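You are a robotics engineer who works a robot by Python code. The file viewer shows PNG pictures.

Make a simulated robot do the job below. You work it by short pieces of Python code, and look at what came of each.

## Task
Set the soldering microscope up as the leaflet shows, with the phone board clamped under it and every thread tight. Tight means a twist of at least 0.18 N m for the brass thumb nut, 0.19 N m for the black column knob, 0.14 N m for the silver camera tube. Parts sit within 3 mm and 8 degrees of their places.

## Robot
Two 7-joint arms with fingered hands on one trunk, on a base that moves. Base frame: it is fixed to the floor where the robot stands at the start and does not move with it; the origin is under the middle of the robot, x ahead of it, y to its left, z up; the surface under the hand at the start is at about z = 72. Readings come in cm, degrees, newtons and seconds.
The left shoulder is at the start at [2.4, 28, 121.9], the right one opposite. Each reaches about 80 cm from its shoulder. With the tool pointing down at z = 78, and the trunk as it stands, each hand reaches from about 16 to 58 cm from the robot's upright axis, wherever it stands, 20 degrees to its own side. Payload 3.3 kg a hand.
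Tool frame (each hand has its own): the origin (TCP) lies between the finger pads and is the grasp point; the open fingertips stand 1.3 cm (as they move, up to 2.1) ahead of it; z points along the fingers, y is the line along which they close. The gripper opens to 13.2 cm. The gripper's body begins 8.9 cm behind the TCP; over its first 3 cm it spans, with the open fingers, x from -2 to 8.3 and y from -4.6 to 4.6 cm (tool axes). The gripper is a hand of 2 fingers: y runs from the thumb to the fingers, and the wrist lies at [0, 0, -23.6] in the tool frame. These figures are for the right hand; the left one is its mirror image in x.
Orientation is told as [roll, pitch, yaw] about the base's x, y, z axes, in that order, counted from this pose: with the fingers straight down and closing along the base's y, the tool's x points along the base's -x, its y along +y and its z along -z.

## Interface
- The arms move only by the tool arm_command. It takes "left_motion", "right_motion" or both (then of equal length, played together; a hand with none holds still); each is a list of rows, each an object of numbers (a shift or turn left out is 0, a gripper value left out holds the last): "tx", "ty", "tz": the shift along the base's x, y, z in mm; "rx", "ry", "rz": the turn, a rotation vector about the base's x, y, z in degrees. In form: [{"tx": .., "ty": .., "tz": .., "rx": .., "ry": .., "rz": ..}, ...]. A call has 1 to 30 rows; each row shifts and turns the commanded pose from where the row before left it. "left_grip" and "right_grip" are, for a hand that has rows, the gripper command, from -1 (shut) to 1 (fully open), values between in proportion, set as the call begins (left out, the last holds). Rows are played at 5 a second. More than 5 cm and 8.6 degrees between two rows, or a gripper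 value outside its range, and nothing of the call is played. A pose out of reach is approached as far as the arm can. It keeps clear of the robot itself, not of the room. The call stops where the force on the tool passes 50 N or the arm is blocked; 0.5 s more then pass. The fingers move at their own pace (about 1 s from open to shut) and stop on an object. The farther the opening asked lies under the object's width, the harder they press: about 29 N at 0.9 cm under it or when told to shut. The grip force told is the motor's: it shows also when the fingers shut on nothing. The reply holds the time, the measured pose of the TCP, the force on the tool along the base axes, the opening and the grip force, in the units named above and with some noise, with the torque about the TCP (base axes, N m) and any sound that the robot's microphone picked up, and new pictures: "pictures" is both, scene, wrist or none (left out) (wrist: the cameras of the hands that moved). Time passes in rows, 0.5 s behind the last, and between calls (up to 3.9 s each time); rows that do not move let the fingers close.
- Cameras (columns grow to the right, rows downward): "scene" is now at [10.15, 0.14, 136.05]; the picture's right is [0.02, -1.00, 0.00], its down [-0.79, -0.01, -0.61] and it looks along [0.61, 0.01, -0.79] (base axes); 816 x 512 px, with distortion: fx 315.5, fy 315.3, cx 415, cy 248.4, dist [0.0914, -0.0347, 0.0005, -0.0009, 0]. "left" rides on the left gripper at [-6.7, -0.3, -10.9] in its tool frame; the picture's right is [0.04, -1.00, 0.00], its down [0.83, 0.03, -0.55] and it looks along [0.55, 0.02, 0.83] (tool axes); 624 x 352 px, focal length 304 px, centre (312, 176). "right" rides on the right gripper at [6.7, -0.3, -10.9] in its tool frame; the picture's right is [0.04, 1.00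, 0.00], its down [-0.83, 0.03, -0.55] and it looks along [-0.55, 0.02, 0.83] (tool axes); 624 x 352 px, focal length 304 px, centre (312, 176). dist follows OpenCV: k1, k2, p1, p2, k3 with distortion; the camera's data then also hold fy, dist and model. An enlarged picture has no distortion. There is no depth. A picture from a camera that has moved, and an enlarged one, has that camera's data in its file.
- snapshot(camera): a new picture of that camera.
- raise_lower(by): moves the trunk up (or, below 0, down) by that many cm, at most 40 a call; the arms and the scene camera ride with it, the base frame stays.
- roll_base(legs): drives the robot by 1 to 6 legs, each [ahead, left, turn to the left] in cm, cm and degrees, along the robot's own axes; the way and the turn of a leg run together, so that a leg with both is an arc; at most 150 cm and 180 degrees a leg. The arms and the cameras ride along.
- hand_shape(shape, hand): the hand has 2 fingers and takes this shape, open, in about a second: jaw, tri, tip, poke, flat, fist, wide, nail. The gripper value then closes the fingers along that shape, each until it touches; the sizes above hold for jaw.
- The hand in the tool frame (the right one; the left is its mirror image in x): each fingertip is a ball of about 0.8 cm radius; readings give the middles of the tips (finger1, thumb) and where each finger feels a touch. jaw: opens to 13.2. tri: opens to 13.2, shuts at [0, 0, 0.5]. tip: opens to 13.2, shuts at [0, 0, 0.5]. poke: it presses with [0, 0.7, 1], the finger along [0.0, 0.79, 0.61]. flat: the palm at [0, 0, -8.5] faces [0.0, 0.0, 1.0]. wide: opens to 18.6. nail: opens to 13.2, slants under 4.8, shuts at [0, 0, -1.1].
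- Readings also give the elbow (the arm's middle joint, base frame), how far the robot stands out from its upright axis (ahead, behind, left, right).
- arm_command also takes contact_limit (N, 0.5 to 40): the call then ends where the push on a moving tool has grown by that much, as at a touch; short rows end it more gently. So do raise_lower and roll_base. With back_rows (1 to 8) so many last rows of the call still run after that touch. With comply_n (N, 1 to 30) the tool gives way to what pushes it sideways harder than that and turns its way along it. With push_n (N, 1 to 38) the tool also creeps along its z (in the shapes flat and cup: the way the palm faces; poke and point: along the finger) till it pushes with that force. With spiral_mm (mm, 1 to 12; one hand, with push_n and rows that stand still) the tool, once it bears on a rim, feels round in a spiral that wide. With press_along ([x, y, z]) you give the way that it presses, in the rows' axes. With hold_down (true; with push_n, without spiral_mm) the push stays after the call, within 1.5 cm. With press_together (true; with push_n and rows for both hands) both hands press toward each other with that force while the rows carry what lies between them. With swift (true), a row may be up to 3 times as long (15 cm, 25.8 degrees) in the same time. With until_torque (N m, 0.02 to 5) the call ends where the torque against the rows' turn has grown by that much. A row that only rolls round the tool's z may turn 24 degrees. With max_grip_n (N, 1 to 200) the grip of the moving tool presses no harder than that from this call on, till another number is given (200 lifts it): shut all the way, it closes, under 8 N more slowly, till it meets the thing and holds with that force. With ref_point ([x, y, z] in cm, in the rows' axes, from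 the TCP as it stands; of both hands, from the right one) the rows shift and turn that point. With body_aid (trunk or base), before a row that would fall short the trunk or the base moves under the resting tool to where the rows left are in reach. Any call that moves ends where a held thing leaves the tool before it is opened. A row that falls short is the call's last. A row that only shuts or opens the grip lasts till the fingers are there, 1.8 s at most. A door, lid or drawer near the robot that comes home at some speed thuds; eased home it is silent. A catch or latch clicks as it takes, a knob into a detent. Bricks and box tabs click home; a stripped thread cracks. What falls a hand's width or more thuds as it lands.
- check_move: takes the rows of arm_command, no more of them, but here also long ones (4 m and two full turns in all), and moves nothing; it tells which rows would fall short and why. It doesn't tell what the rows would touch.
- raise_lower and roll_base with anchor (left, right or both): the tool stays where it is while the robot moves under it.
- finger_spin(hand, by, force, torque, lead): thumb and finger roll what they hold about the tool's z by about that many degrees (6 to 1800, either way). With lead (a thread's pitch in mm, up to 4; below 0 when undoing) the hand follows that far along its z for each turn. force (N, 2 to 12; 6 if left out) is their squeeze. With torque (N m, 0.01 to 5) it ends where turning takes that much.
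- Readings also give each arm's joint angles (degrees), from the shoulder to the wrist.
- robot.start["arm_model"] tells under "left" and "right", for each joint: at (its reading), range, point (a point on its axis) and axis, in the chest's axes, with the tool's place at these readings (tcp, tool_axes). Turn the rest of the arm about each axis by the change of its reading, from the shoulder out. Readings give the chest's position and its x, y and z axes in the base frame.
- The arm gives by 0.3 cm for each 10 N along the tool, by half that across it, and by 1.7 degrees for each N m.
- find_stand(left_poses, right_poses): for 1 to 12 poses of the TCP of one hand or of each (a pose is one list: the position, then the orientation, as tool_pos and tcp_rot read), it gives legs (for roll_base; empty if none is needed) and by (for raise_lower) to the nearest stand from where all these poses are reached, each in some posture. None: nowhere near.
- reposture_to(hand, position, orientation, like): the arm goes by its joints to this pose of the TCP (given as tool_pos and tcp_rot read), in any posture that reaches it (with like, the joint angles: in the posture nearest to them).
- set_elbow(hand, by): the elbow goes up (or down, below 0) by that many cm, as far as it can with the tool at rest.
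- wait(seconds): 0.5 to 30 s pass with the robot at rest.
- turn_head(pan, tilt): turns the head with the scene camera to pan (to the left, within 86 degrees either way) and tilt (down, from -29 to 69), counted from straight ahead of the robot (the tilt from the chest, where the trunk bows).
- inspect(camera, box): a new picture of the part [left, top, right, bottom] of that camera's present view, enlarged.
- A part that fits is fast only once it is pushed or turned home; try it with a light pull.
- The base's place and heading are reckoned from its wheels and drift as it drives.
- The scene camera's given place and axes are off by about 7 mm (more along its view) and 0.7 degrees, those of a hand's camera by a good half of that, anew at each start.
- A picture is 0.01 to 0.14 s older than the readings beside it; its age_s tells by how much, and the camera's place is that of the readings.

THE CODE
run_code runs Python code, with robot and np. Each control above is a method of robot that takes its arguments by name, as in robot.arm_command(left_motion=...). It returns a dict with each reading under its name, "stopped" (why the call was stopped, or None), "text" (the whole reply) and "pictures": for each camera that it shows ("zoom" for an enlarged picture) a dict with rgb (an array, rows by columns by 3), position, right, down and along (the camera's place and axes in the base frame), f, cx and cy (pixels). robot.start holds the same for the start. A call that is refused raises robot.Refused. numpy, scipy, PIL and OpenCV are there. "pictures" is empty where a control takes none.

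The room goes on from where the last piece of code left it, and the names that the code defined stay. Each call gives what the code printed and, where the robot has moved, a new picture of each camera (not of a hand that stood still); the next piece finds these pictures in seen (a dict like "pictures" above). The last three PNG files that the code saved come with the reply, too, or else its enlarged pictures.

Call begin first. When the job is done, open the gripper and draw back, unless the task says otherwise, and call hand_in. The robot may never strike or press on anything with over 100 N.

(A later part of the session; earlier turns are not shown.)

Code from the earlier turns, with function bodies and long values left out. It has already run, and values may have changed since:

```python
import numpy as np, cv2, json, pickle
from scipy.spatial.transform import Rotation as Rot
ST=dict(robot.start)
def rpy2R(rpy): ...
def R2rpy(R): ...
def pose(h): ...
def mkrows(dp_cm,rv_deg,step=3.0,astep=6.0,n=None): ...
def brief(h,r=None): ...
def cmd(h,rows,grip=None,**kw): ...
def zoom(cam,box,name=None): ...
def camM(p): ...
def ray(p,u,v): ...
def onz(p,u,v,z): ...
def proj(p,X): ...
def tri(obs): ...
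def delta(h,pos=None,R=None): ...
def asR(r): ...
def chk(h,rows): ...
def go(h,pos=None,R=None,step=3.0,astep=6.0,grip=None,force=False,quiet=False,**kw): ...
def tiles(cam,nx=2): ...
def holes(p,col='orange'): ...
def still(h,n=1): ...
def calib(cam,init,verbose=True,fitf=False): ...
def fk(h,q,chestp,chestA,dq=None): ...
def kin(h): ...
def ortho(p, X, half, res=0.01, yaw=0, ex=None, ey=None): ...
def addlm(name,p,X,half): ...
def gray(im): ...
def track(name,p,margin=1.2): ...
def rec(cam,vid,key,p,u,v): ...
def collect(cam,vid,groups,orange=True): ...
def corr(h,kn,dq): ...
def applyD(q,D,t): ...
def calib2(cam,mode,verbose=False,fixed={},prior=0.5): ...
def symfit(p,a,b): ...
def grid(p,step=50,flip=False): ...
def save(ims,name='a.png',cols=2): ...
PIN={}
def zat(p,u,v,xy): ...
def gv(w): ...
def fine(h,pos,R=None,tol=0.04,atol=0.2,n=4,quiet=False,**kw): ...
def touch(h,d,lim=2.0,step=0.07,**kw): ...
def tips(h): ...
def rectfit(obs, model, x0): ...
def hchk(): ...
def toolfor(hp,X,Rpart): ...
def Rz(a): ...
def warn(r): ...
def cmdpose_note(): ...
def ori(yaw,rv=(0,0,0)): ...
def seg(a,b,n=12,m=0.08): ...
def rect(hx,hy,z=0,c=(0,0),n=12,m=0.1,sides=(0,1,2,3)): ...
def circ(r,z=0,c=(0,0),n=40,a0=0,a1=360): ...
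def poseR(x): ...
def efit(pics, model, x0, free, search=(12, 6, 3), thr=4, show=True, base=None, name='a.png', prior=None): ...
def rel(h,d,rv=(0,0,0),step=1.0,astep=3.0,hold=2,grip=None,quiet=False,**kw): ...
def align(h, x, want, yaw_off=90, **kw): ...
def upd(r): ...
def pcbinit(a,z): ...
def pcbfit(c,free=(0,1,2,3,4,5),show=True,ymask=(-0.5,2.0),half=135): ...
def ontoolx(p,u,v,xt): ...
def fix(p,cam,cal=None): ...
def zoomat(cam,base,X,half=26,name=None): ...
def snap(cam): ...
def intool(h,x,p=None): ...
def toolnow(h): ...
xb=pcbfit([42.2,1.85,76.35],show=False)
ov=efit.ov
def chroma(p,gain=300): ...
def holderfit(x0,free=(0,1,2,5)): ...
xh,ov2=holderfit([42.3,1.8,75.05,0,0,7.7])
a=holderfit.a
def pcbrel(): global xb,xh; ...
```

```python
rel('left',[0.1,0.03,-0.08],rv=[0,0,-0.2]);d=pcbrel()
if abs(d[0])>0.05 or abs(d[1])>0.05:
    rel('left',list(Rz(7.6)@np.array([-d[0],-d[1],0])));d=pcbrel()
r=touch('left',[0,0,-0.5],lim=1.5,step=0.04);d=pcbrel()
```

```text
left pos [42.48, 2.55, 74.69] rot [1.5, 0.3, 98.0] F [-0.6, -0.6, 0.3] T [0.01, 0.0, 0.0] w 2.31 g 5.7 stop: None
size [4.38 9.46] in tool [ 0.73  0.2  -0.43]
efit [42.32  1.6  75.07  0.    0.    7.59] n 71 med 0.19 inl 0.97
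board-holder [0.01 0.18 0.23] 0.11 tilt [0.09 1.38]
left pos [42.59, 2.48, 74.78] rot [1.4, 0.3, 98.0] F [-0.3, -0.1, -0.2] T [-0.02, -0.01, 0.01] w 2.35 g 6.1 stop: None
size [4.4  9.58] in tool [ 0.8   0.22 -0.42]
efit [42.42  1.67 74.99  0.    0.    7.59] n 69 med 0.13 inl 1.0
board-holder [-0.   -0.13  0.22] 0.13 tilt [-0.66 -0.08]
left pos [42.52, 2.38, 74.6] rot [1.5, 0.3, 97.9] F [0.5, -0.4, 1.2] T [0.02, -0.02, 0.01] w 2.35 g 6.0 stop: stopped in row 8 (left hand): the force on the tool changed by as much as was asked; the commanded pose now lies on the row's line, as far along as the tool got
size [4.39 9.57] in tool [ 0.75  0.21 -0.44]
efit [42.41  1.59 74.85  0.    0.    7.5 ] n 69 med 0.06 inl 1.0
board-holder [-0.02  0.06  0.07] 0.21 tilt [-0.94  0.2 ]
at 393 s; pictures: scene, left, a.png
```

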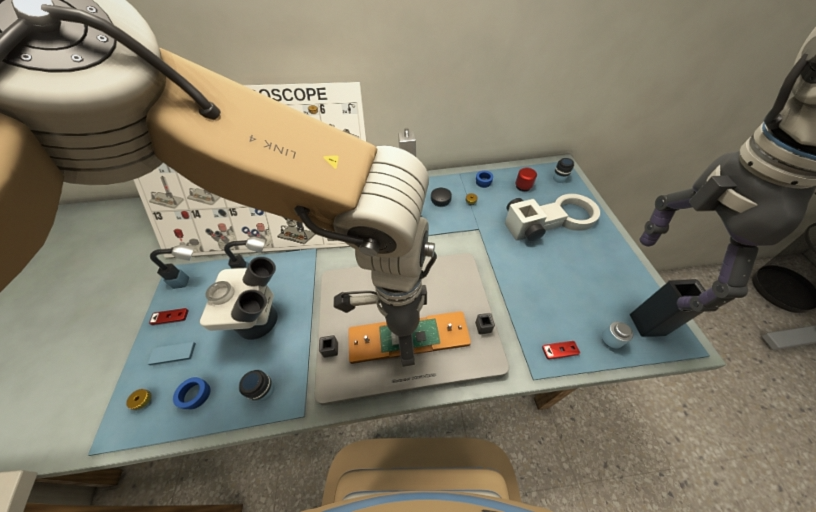

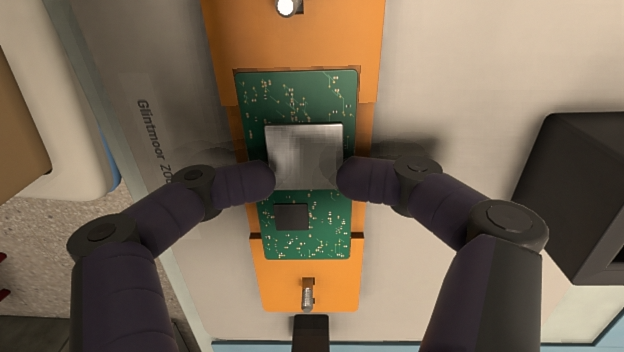

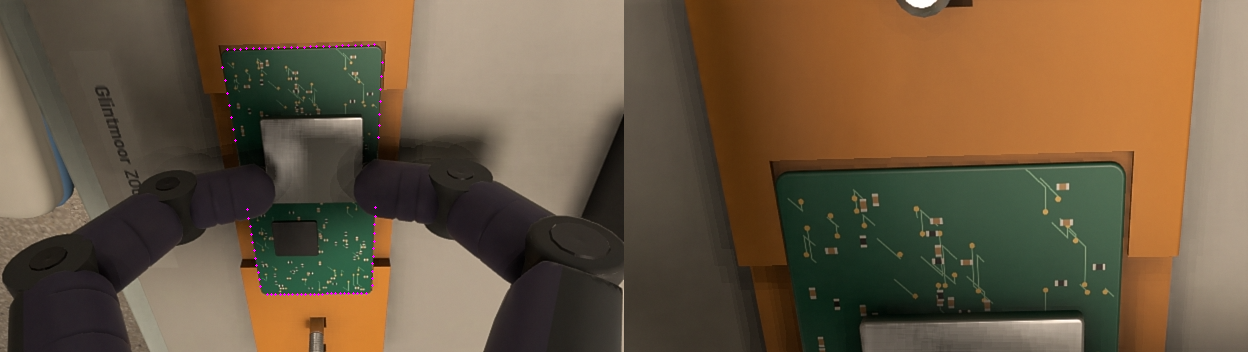

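```python
def zoomat(cam,base,X,half=26,name=None):
    W,H=(816,512) if cam=='scene' else (624,352)
    u,v=proj(base,X)[0];hw=half*W/H
    u=min(max(u,hw),W-hw);v=min(max(v,half),H-half)
    p=dict(zoom(cam,[round(u-hw),round(v-half),round(u+hw),round(v+half)],name))
    for k in('position','right','down','along'): p[k]=base['raw'][k]
    return fix(p,cam)
B=snap('left');S=snap('scene')
a0=zoomat('scene',S,[42.9,-3,75],15)
r=cmd('left',[{'ty':0.3}]*4+[{'tx':0}]*3,push_n=2);warn(r);brief('left')
B=snap('left');S=snap('scene')
save([zoomat('left',B,[41.7,6.5,75],50),zoomat('left',B,[43,-3,75],36),cv2.resize(a0['rgb'],(624,392)),cv2.resize(zoomat('scene',S,[42.9,-3,75],15)['rgb'],(624,392))])
```

```text
left pos [42.61, 2.54, 74.64] rot [1.5, 0.3, 97.9] F [0.0, 0.0, 3.1] T [0.04, -0.02, -0.01] w 2.37 g 6.3 stop: None
at 394 s; pictures: scene, a.png
```

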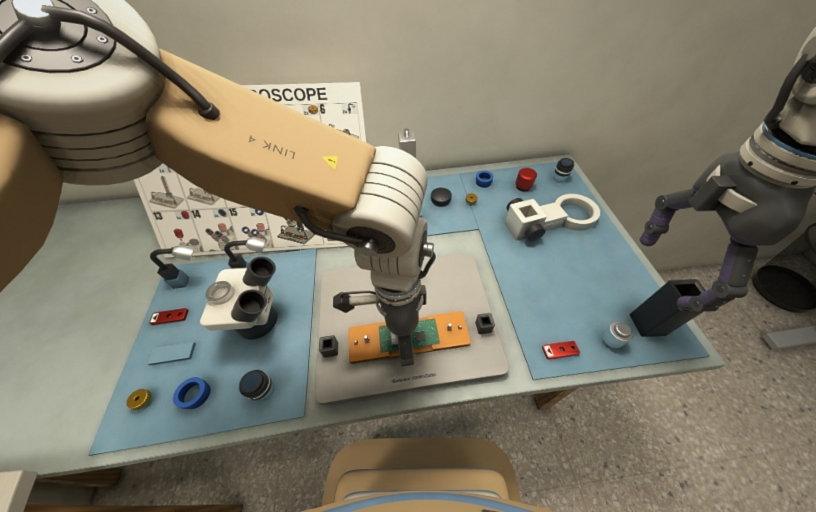

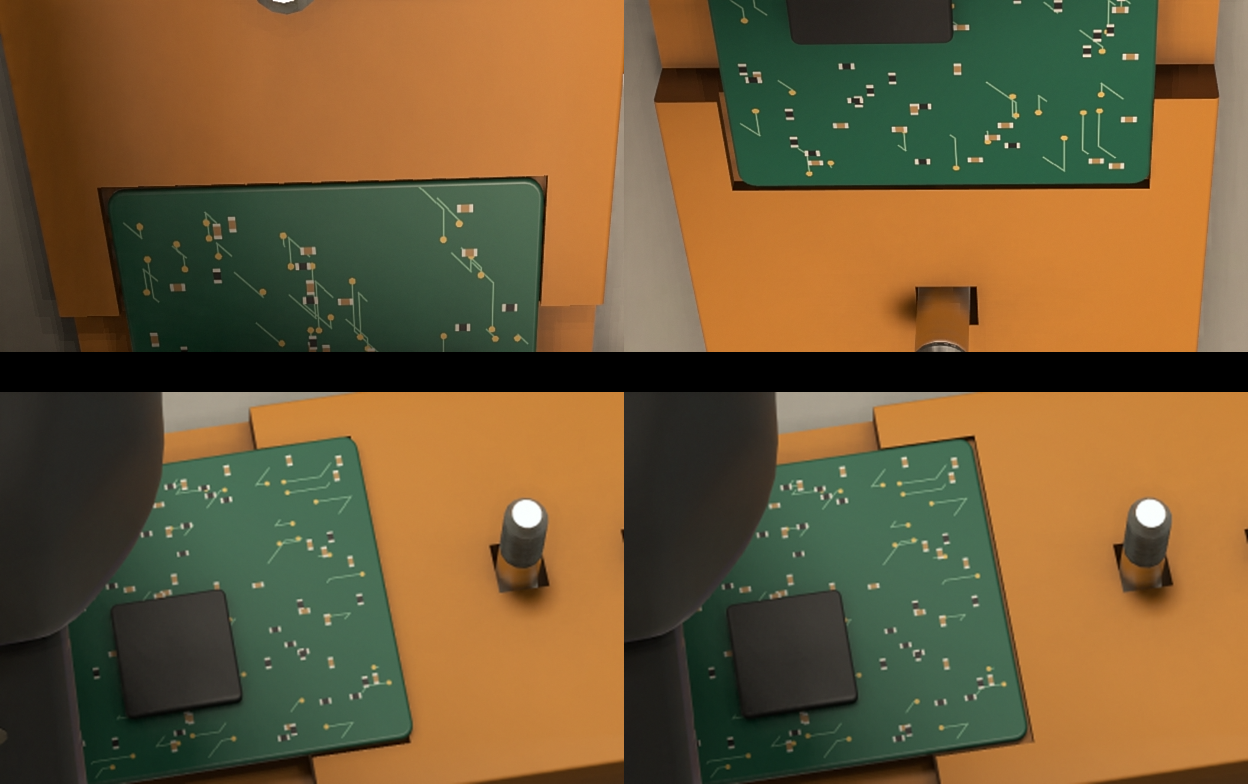

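```python
r=cmd('left',[{'tx':0}]*5,gv(3.5));warn(r);brief('left')
rel('left',[0,0,5],step=1)
B=snap('left')
save([zoomat('left',B,[41.7,6.5,75],40),zoomat('left',B,[43,-3,75],34)])
```

```text
left pos [42.56, 2.51, 74.39] rot [1.5, 0.3, 97.9] F [-0.2, -0.2, 0.8] T [0.0, 0.02, 0.03] w 3.44 g 0.0 stop: None
left pos [42.57, 2.56, 79.47] rot [1.4, 0.3, 97.9] F [-0.6, 0.1, -0.2] T [0.02, 0.01, 0.0] w 3.52 g 0.0 stop: None
at 398 s; pictures: scene, left, a.png
```

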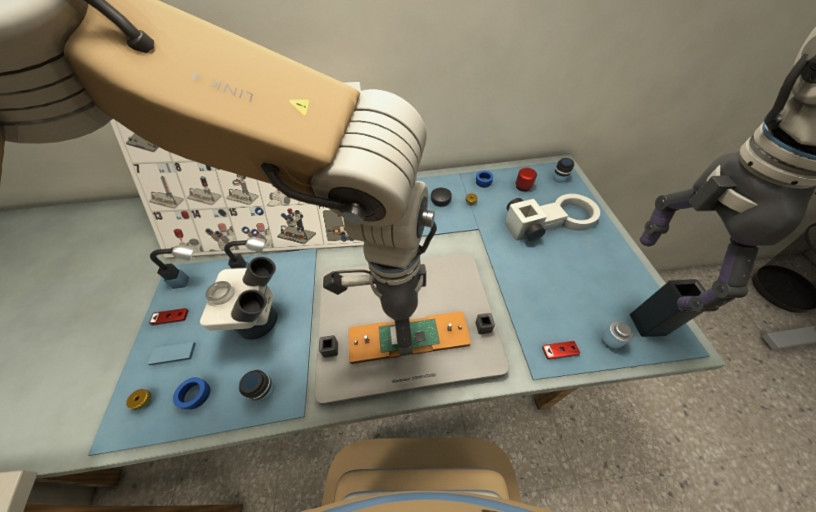

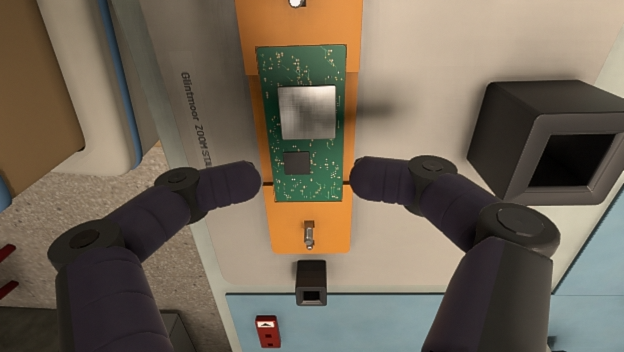

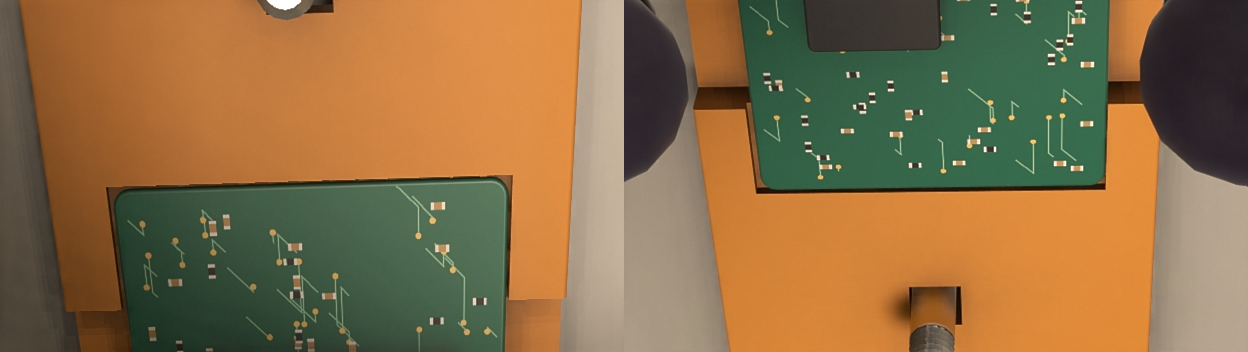

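```python
def path_rows(h,wps,start=None):
    p,R=pose(h) if start is None else start;rows=[]
    for pos,Rn in wps:
        Rn=asR(Rn);rv=Rot.from_matrix(Rn@R.T).as_rotvec(degrees=True);dp=np.array(pos,float)-p
        rows+=mkrows(dp,rv,n=2);p=np.array(pos,float);R=Rn
    return rows
def chkpath(h,wps):
    t=chk(h,path_rows(h,wps))['text'];print(t.split('\n')[0]);return 'every row is in reach' in t
print(ST['left_joint angles'])
chkpath('left',[([41.2,8.6,82],ori(10)),([41.2,8.6,82],ori(-82.3)),([41.2,8.6,75],ori(-82.3))])
chkpath('left',[([38,12,89],ori(97)),([37,25,90],ori(97)),([42,42,90],ori(97)),([46,44,86],ori(187)),([47.8,43.4,86],ori(277.7)),([47.8,43.4,72.5],ori(277.7))])
```

```text
[110.2, -8.3, -116.0, 96.7, -59.0, 14.7, 22.9]
every row is in reach
every row is in reach
at 398 s; pictures: scene
```

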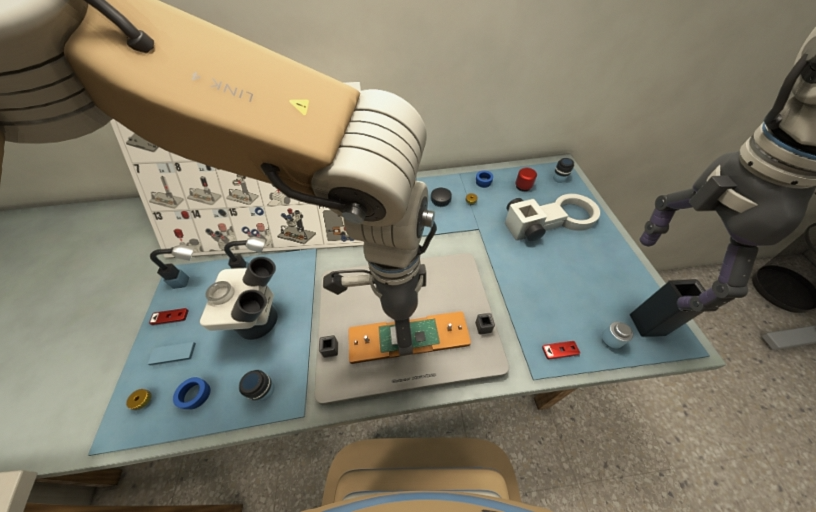

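```python
for wp in([40,8,88],[37,25,91],[40,42,90]): go('left',wp,ori(97.7),quiet=True)
upd(robot.hand_shape(shape='jaw',hand='left'))
go('left',[41,43,84],ori(160),grip=gv(9));still('left',2)
B=snap('left');B1=B
W1=[zoomat('left',B,[54.5,44,78],70),zoomat('left',B,[56,33,78],70)]
go('left',[46,49,85],ori(97.7));still('left',2)
B=snap('left');B2=B
W2=[zoomat('left',B,[54.5,44,78],70),zoomat('left',B,[56,33,78],70)]
save(W1+W2)
```

```text
left pos [40.83, 43.18, 84.02] rot [-0.1, 0.1, 160.0] F [0.1, -0.2, 0.2] T [0.0, -0.01, -0.02] w 8.93 g 0.1 stop: None
left pos [46.19, 48.94, 85.03] rot [0.1, 0.1, 97.4] F [0.0, 0.6, 0.5] T [-0.04, 0.02, -0.02] w 8.93 g 0.1 stop: None
at 410 s; pictures: scene, left, a.png
```

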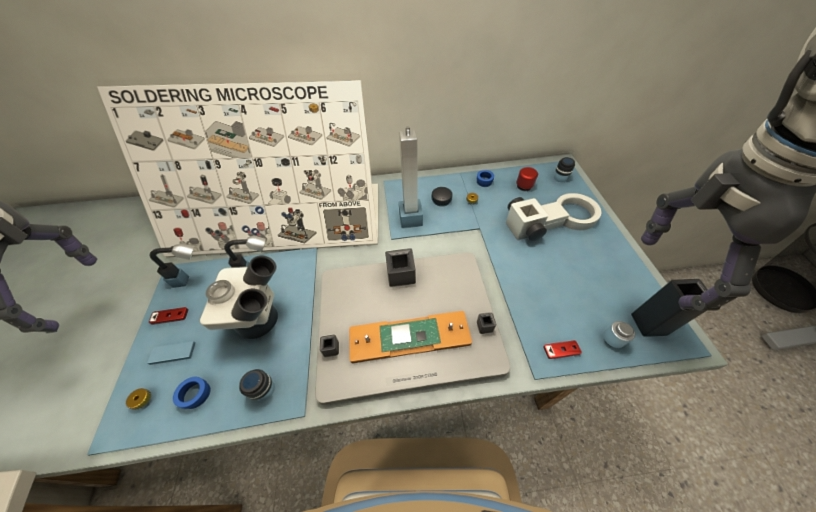

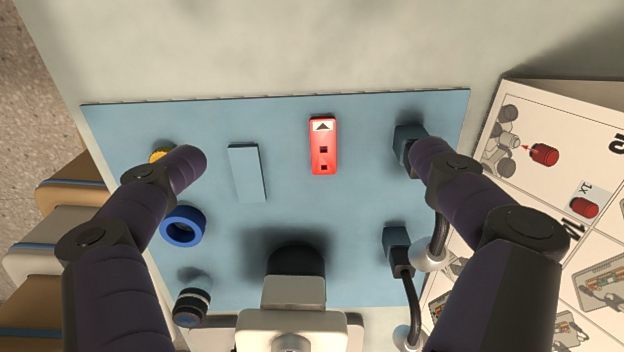

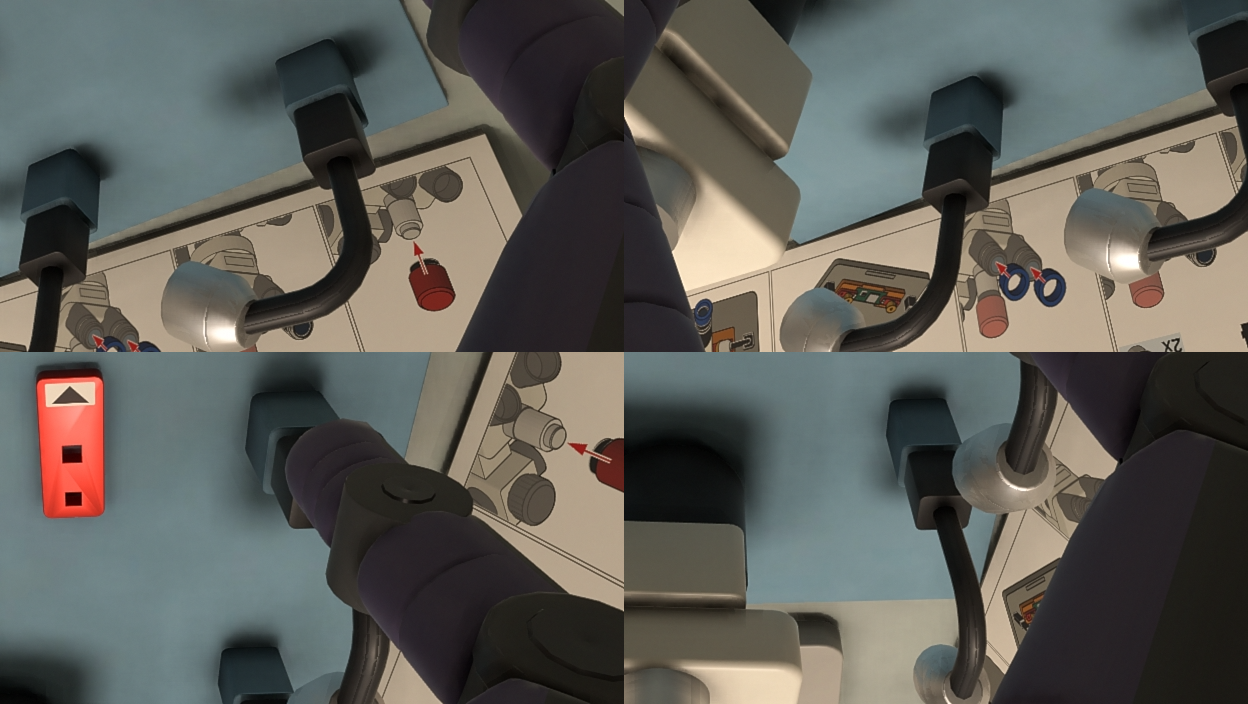

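```python
for nm,o in{'lamp2 neck root':[(W1[1],955-624,197),(W2[1],944-624,513-352)],'lamp1 neck-head':[(W1[1],1153-624,243),(W2[1],1020-624,462-352)],
 'lamp2 stand bottom +y-x corner':[(W1[1],976-624,76),(W2[1],888-624,400-352)],'lamp2 stand top same corner':[(W1[1],969-624,124),(W2[1],897-624,446-352)],
 'lamp1 stand bottom':[(W1[0],330,39),(W2[0],252,393-352)],'lamp1 stand top':[(W1[0],344,84),(W2[0],272,428-352)],'lamp2 block top corner':[(W1[1],959-624,178),(W2[1],916-624,497-352)]}.items():
    X,e=tri(o);print(nm,X,np.round(e,2))
print(onz(W1[0],339,163,78.3))
S=snap('scene');z1=zoomat('scene',S,[55,40,78],40)
P=toolnow('left')
for w in(3.0,):
    cmd('left',[{'tx':0}]*5,gv(w));B=snap('left');print(ST['left_fingertips'])
save([z1,B])
```

```text
lamp2 neck root [56.17 33.63 77.69] [0.09 0.09]
lamp1 neck-head [55.14 41.11 82.08] [0.12 0.12]
lamp2 stand bottom +y-x corner [54.7  34.87 73.25] [0. 0.]
lamp2 stand top same corner [54.57 34.85 75.79] [0.02 0.02]
lamp1 stand bottom [53.36 45.96 73.08] [0.01 0.01]
lamp1 stand top [53.43 45.92 75.5 ] [0.02 0.02]
lamp2 block top corner [54.93 34.45 77.85] [0.01 0.01]
[53.96 44.99 78.3 ]
[[-0.06, 2.33, 0.47], [-0.05, -2.34, 0.44]]
at 413 s; pictures: scene, left, a.png
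```

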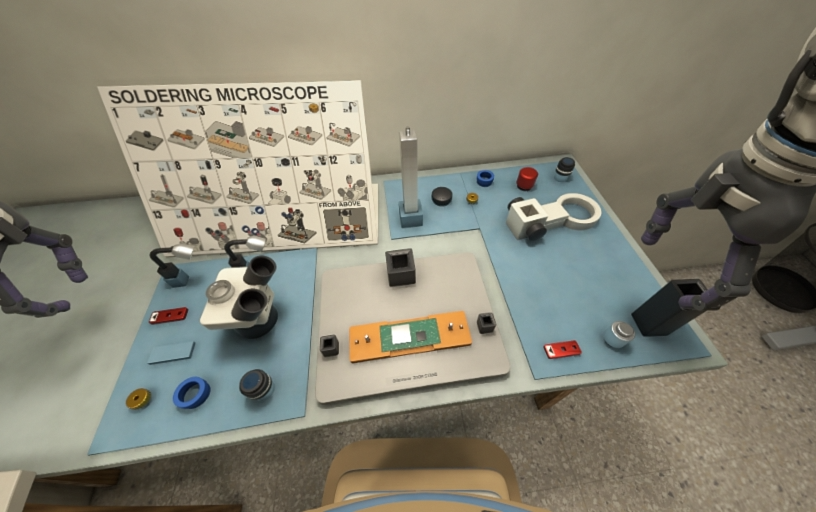

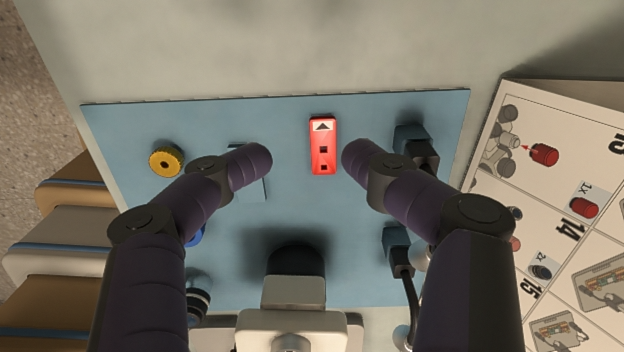

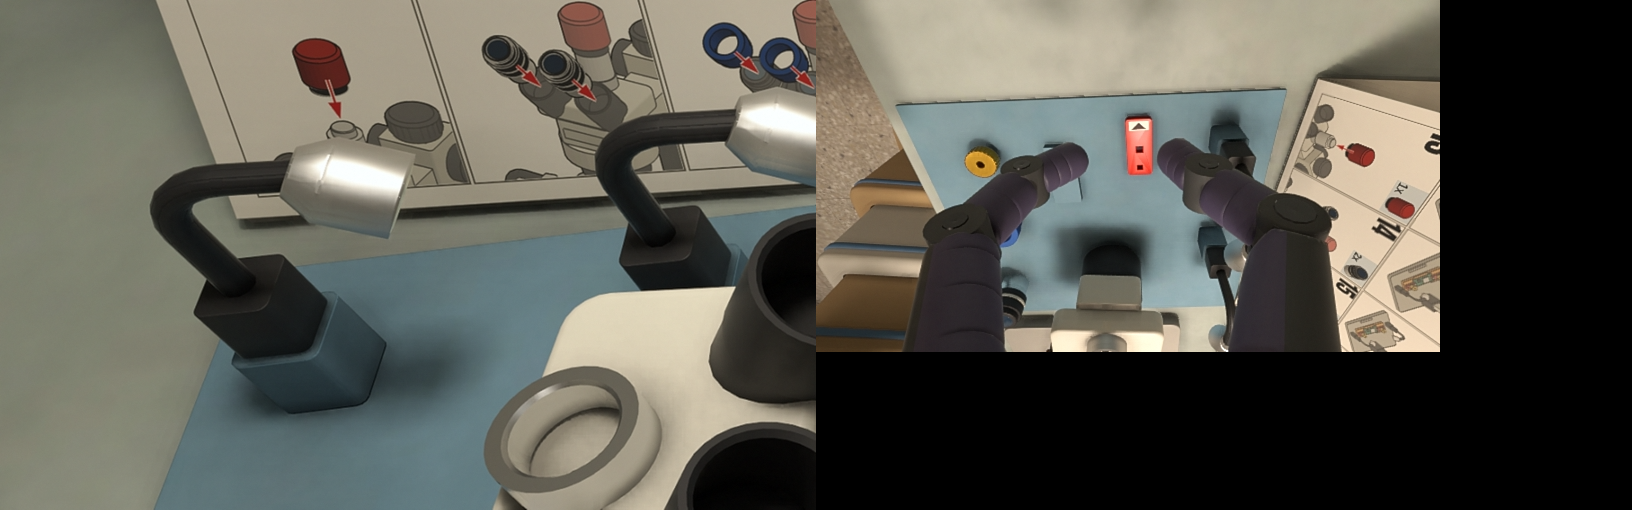

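```python
def clampmodel(x,k):
    return np.vstack([rect(0.35,0.35,n=6,m=0.2),rect(0.3,0.3,c=(0,-1.8),n=6,m=0.2),seg([0.0,2.5,0],[0.62,1.72,0],5,0.2)[:0]])
def clampfit(h,c,half=45,free=(0,1,2,5),show=True):
    # frame: origin top of the big hole, +y toward the arrow
    B=snap(h);a=zoomat(h,B,c[:3],half)
    hs=[t for t in holes(a,'red')]
    P=[onz(a,u,v,c[2]) for u,v,_ in hs]
    e=np.array(c[:3]);e2=e+Rz(c[5])@np.array([0,-1.8,0])
    i=int(np.argmin([np.linalg.norm(p-e) for p in P]));j=int(np.argmin([np.linalg.norm(p-e2)+99*(k==i) for k,p in enumerate(P)]))
    d=P[i]-P[j];x=np.r_[P[i],c[3],c[4],np.degrees(np.arctan2(-d[0],d[1]))]
    x=efit([a],clampmodel,x,free,search=(5,3,2),show=show);print(' spacing',np.linalg.norm(d).round(2),'in tool',intool(h,x,a)[0]);clampfit.a=a
    return x
go('left',[43,47,86],ori(140),grip=gv(6.8),quiet=True)
go('left',[45.5,43.2,84],ori(187.7),quiet=True)
go('left',[47.8,43.35,78],ori(187.7),step=1.5,contact_limit=4);still('left',2)
xc=clampfit('left',[47.85,43.38,73.3,0,0,7.7])
```

```text
left pos [47.68, 43.49, 78.07] rot [-0.1, -0.1, -172.6] F [-0.5, 0.2, -0.1] T [-0.03, 0.0, -0.03] w 6.7 g 0.1 stop: None
efit [47.86 43.34 73.28  0.    0.    7.95] n 48 med 0.23 inl 1.0
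 spacing 1.8 in tool [0.13 0.09 4.81]
at 421 s; pictures: scene, left, a.png
```

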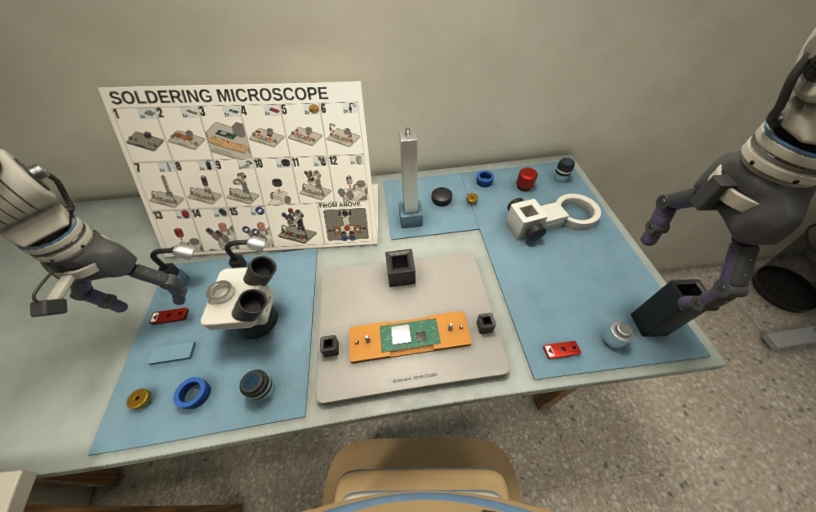

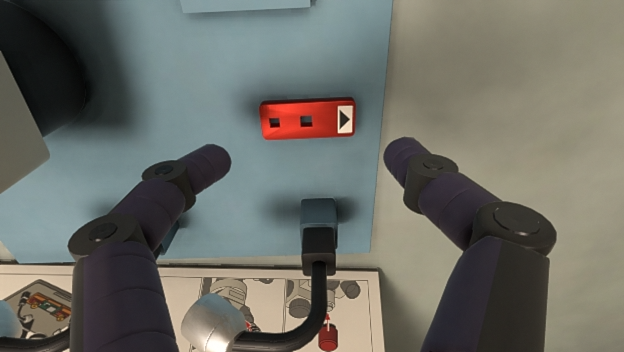

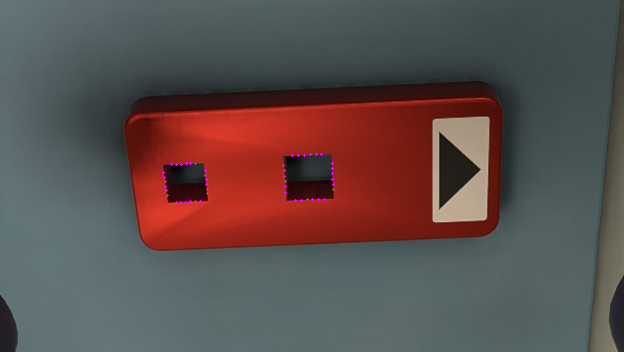

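```python
a=clampfit.a;print([Rz(xc[5]).T@(onz(a,u,v,73.15)-xc[:3]) for u,v in[(131,180),(503,165),(310,241),(310,104)]])
cmd('left',[{'tx':0}]*3,gv(6.3))
align('left',xc,[0,0.1,1.3],yaw_off=180,step=1,contact_limit=3)
r=touch('left',[0,0,-1.0],lim=1.5,step=0.06);tips('left')
rel('left',[0,0,0.06],quiet=True)
r=cmd('left',[{'tx':0}]*8,gv(4.85),max_grip_n=7);warn(r);brief('left');tips('left')
rel('left',[0,0,1.0],step=0.2);tips('left')
xc=clampfit('left',xc+np.array([0,0,0.95,0,0,0]),half=60)
```

```text
[array([-0.03, -2.61, -0.13]), array([ 0.  ,  2.85, -0.13]), array([ 1.09, -0.04, -0.13]), array([-1.06,  0.08, -0.13])]
left pos [48.0, 43.44, 74.49] rot [0.0, -0.2, -172.1] F [-0.8, 0.2, -0.4] T [0.02, -0.01, 0.0] w 6.26 g 0.0 stop: None
left pos [47.95, 43.36, 73.9] rot [0.1, -0.2, -172.1] F [-0.2, 0.1, 1.2] T [-0.07, 0.01, 0.0] w 6.29 g 0.1 stop: stopped in row 13 (left hand): the force on the tool changed by as much as was asked; the commanded pose now lies on the row's line, as far along as the tool got
 tips [[0.02, 3.88, 0.5], [0.04, -3.99, 0.43]] [('left_touch', [[0.11, 3.95, 1.39], None])]
left pos [47.94, 43.25, 73.93] rot [0.0, -0.2, -172.1] F [-1.0, 0.4, 2.1] T [-0.03, -0.01, -0.02] w 4.9 g 1.2 stop: None
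 tips [[0.09, 3.35, 0.49], [-0.01, -3.25, 0.55]] [('left_touch', [[0.01, 2.73, 0.83], [-0.02, -2.64, 0.84]])]
  ! stopped in row 5 (left hand): the held thing left the tool; the commanded pose is now the measured one
left pos [47.88, 43.2, 74.58] rot [0.1, -0.2, -172.1] F [-0.7, -0.4, -0.3] T [-0.01, -0.01, -0.01] w 4.77 g 0.1 stop: stopped in row 5 (left hand): the held thing left the tool; the commanded pose is now the measured one
 tips [[-0.03, 3.15, 0.48], [0.01, -3.22, 0.47]] []
efit [47.4  43.05 74.05  0.    0.    6.93] n 39 med 1.51 inl 0.49
 spacing 1.69 in tool [-0.4   0.07  0.54]
at 432 s; pictures: scene, left, a.png
```

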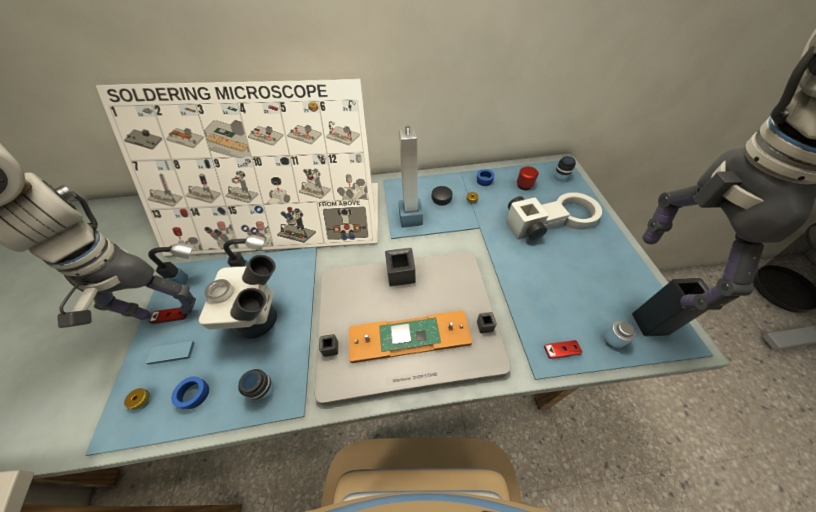

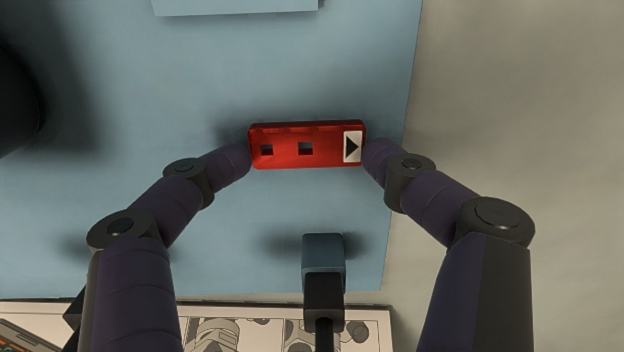

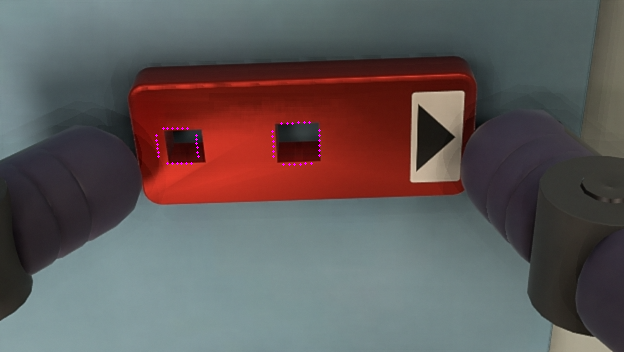

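```python
cmd('left',[{'tx':0}]*3,gv(6.3))
r=touch('left',[0,0,-1.0],lim=1.5,step=0.06)
r=cmd('left',[{'tx':0}]*8,-1,max_grip_n=10,push_n=3);warn(r);brief('left');tips('left')
rel('left',[0,0,1.0],step=0.2);tips('left')
xc=clampfit('left',np.array([47.86,43.3,74.1,0,0,7.9]),half=60)
```

```text
left pos [47.97, 43.32, 73.86] rot [0.1, -0.2, -172.1] F [-0.5, 0.4, -0.7] T [0.02, -0.02, 0.01] w 6.24 g 0.0 stop: stopped in row 14 (left hand): the force on the tool changed by as much as was asked; the commanded pose now lies on the row's line, as far along as the tool got
left pos [48.0, 43.29, 73.84] rot [0.1, -0.2, -172.1] F [-1.6, -0.6, 2.6] T [-0.01, 0.04, 0.0] w 4.9 g 4.9 stop: None
 tips [[-0.02, 3.38, 0.52], [0.0, -3.23, 0.51]] [('left_touch', [[0.0, 2.83, 0.82], [-0.03, -2.55, 0.81]])]
left pos [47.96, 43.24, 74.81] rot [0.1, -0.2, -172.1] F [0.3, 0.2, 0.4] T [-0.01, 0.0, 0.01] w 3.73 g 9.8 stop: None
 tips [[-0.02, 2.6, 0.55], [-0.07, -2.61, 0.42]] [('left_touch', [[0.1, 2.49, 1.43], [0.07, -2.97, 1.38]])]
efit [47.6  43.26 73.6   0.    0.    4.22] n 23 med 0.24 inl 1.0
 spacing 0.0 in tool [-0.33 -0.07  1.05]
at 441 s; pictures: scene, left, a.png
```

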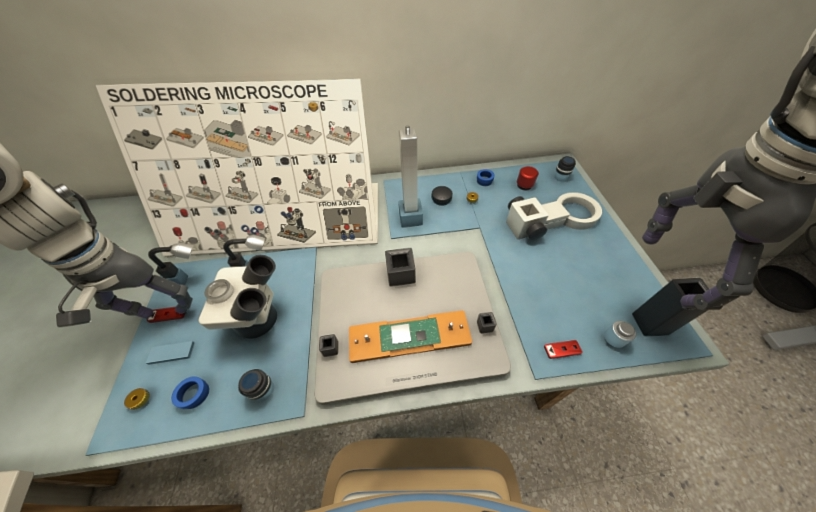

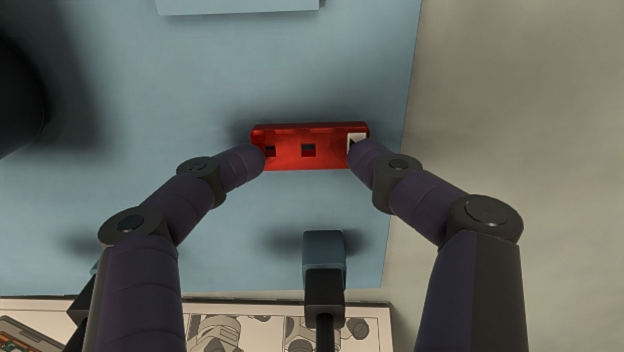

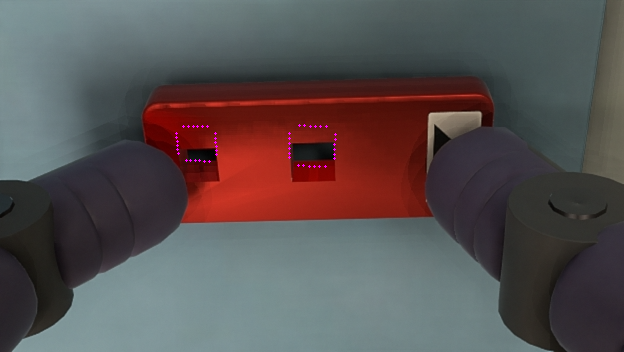

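```python
ok=True
for pos,yaw in[([47.5,44,77],187.9),([44,55,76.5],187.9),([44,55,76.5],97.9),([44,55,76.5],7.9)]:
    r=go('left',pos,ori(yaw),step=1.5,astep=5)
    if r['stopped']: ok=False;break
if ok:
    go('left',[44,55,74.8],ori(7.9),step=0.5,contact_limit=2)
    r=touch('left',[0,0,-1.4],lim=1.5,step=0.06);tips('left')
```

```text
left pos [47.26, 44.1, 77.02] rot [0.1, -0.1, -172.1] F [0.3, 0.3, -0.6] T [0.0, -0.01, 0.0] w 3.73 g 10.0 stop: None
left pos [44.15, 55.07, 76.39] rot [-0.1, 0.4, -172.2] F [0.5, 1.0, -0.7] T [0.01, 0.0, -0.05] w 3.73 g 10.3 stop: None
left pos [43.88, 54.92, 76.7] rot [-0.4, 0.0, 98.1] F [0.8, 0.2, 0.1] T [0.01, 0.02, -0.01] w 3.73 g 10.2 stop: None
left pos [44.3, 54.83, 76.51] rot [0.1, 0.3, 8.3] F [0.3, -0.1, -0.7] T [0.02, 0.0, 0.01] w 3.73 g 9.6 stop: None
left pos [43.92, 55.14, 74.72] rot [0.0, -0.1, 7.7] F [0.1, 0.0, 0.3] T [0.03, 0.03, 0.01] w 3.73 g 9.5 stop: None
left pos [43.96, 55.01, 74.02] rot [0.0, -0.1, 7.7] F [0.0, 0.0, 0.0] T [-0.01, 0.05, 0.0] w 3.74 g 10.2 stop: stopped in row 12 (left hand): the force on the tool changed by as much as was asked; the commanded pose now lies on the row's line, as far along as the tool got
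 tips [[-0.02, 2.6, 0.55], [-0.07, -2.61, 0.42]] [('left_touch', [[0.17, 2.47, 1.34], [0.13, -2.94, 1.39]])]
at 456 s; pictures: scene, left
```

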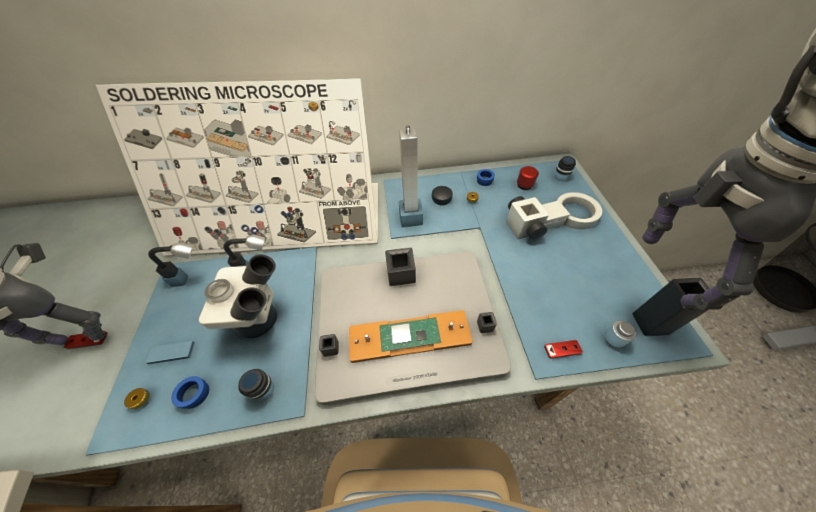

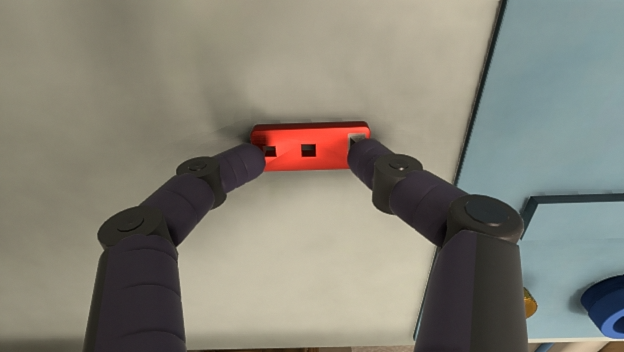

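```python
r=cmd('left',[{'tx':0}]*5,gv(6.6));warn(r)
rel('left',[0,0,4],step=1.2,quiet=True)
upd(robot.hand_shape(shape='nail',hand='left'))
go('left',[44,55,77],ori(97.7),grip=gv(3.4),quiet=True);still('left',2)
def clampfit(h,c,half=45,free=(0,1,2,5),show=True,seed=True):
    B=snap(h);a=zoomat(h,B,c[:3],half);x=np.array(c,float)
    if seed:
        P=[onz(a,u,v,c[2]) for u,v,_ in holes(a,'red')]
        e=np.array(c[:3]);e2=e+Rz(c[5])@np.array([0,-1.8,0])
        if len(P)>=2:
            i=int(np.argmin([np.linalg.norm(p-e) for p in P]));j=int(np.argmin([np.linalg.norm(p-e2)+99*(k==i) for k,p in enumerate(P)]))
            d=P[i]-P[j]
            if abs(np.linalg.norm(d)-1.8)<0.2: x=np.r_[P[i],c[3],c[4],np.degrees(np.arctan2(-d[0],d[1]))]
    x=efit([a],clampmodel,x,[0,1,5],search=(10,5),show=None)
    x=efit([a],clampmodel,x,free,search=(4,3,2),show=show);print(' in tool',intool(h,x,a)[0]);clampfit.a=a
    return x
xc=clampfit('left',[44,55,72.95,0,0,187.7],half=55)
```

```text
efit [  43.79   54.86   72.81    0.      0.   -172.45] n 48 med 0.28 inl 1.0
 in tool [0.01 0.12 4.09]
at 464 s; pictures: scene, left, a.png
```

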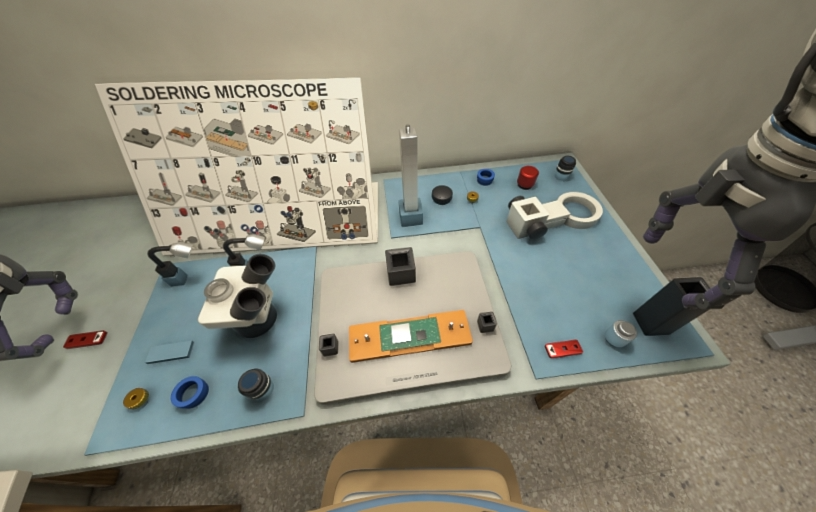

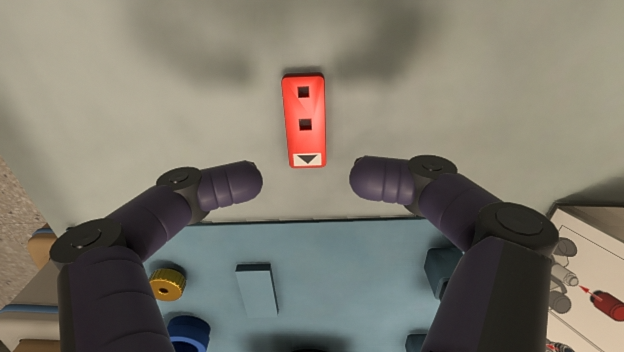

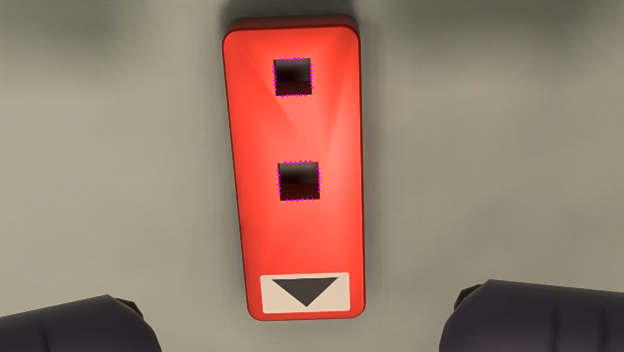

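```python
align('left',xc,[0.0,-0.05,-0.3],yaw_off=-90,step=1,contact_limit=3)
r=touch('left',[0,0,-1.2],lim=1.5,step=0.06);tips('left')
r=cmd('left',[{'tx':0}]*10,-1,max_grip_n=8,push_n=3);warn(r);brief('left');tips('left')
rel('left',[0,0,1.2],step=0.25);tips('left')
xc=clampfit('left',xc+np.array([0,0,1.0,0,0,0]),half=75)
```

```text
left pos [43.71, 54.92, 72.46] rot [0.0, 0.1, 97.8] F [-0.5, 0.5, 0.1] T [0.04, -0.02, 0.0] w 3.47 g 0.1 stop: None
left pos [43.72, 54.97, 71.69] rot [0.0, 0.1, 97.8] F [-0.2, 1.0, 0.1] T [0.04, 0.0, 0.01] w 3.5 g 0.0 stop: stopped in row 16 (left hand): the force on the tool changed by as much as was asked; the commanded pose now lies on the row's line, as far along as the tool got
 tips [[0.01, 2.45, -1.16], [-0.04, -2.63, -1.12]] []
left pos [43.7, 54.89, 71.5] rot [0.0, 0.1, 97.8] F [0.3, 0.8, 2.1] T [0.0, -0.02, 0.0] w 1.79 g 7.7 stop: None
 tips [[-0.03, 1.58, -1.28], [-0.05, -1.88, -1.25]] [('left_touch', [[0.05, 0.96, -1.07], [0.03, -1.31, -1.12]])]
left pos [43.8, 54.94, 72.75] rot [0.0, 0.2, 97.8] F [-0.4, 0.9, -0.3] T [-0.02, 0.01, 0.01] w 1.71 g 7.8 stop: None
 tips [[0.0, 1.5, -1.11], [-0.05, -1.88, -1.25]] [('left_touch', [[-0.03, 0.89, -1.0], [0.01, -1.24, -1.07]])]
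efit [  43.82   54.83   73.96    0.      0.   -172.52] n 48 med 0.3 inl 1.0
 in tool [ 0.12 -0.16 -1.23]
at 475 s; pictures: scene, left, a.png
```

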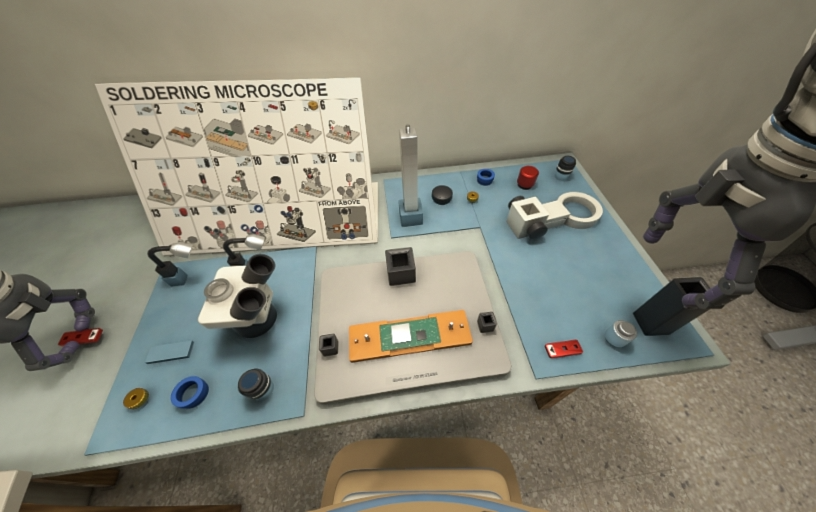

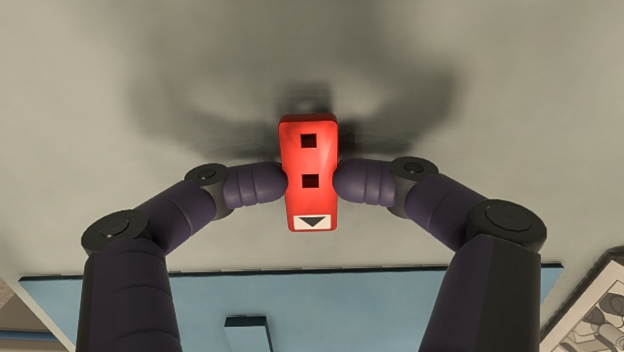

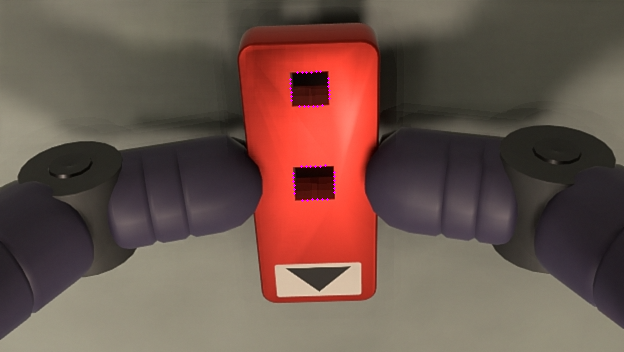

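```python
HP=intool('left',xc,clampfit.a)
for wp in([43,53,80],[39.5,41,90],[37,25,90],[38,12,89],[41.5,6,82]):
    r=go('left',wp,ori(97.7),step=1.8,quiet=True)
    if r['stopped']: break
pT,RT=toolfor(HP,PIN['Lt']+Rz(7.7)@np.array([0.15,-3.0,1.8]),Rz(187.7))
go('left',pT,RT,step=1.2);still('left',3)
def pinfit(h,side,B=None,show=True,z0=0):
    B=B or snap(h);s=1 if side=='L' else -1
    c=PIN[side+'t'].copy();a=zoomat(h,B,(PIN[side+'t']+PIN[side+'s'])/2,40)
    return a
a=pinfit('left','L')
P0,Rt=toolnow('left');xc=clampfit('left',np.r_[P0+Rt@HP[0],0,0,187.7],half=75,show=False)
save([a,efit.ov[0]])
```

```text
left pos [41.68, 5.68, 77.37] rot [0.0, 0.4, 97.3] F [-0.2, 0.8, -0.8] T [0.02, 0.0, 0.0] w 1.42 g 8.3 stop: None
efit [ 41.78   5.64  78.33   0.     0.   188.4 ] n 28 med 0.33 inl 0.93
 in tool [ 0.14 -0.19 -0.89]
at 488 s; pictures: scene, left, a.png
```

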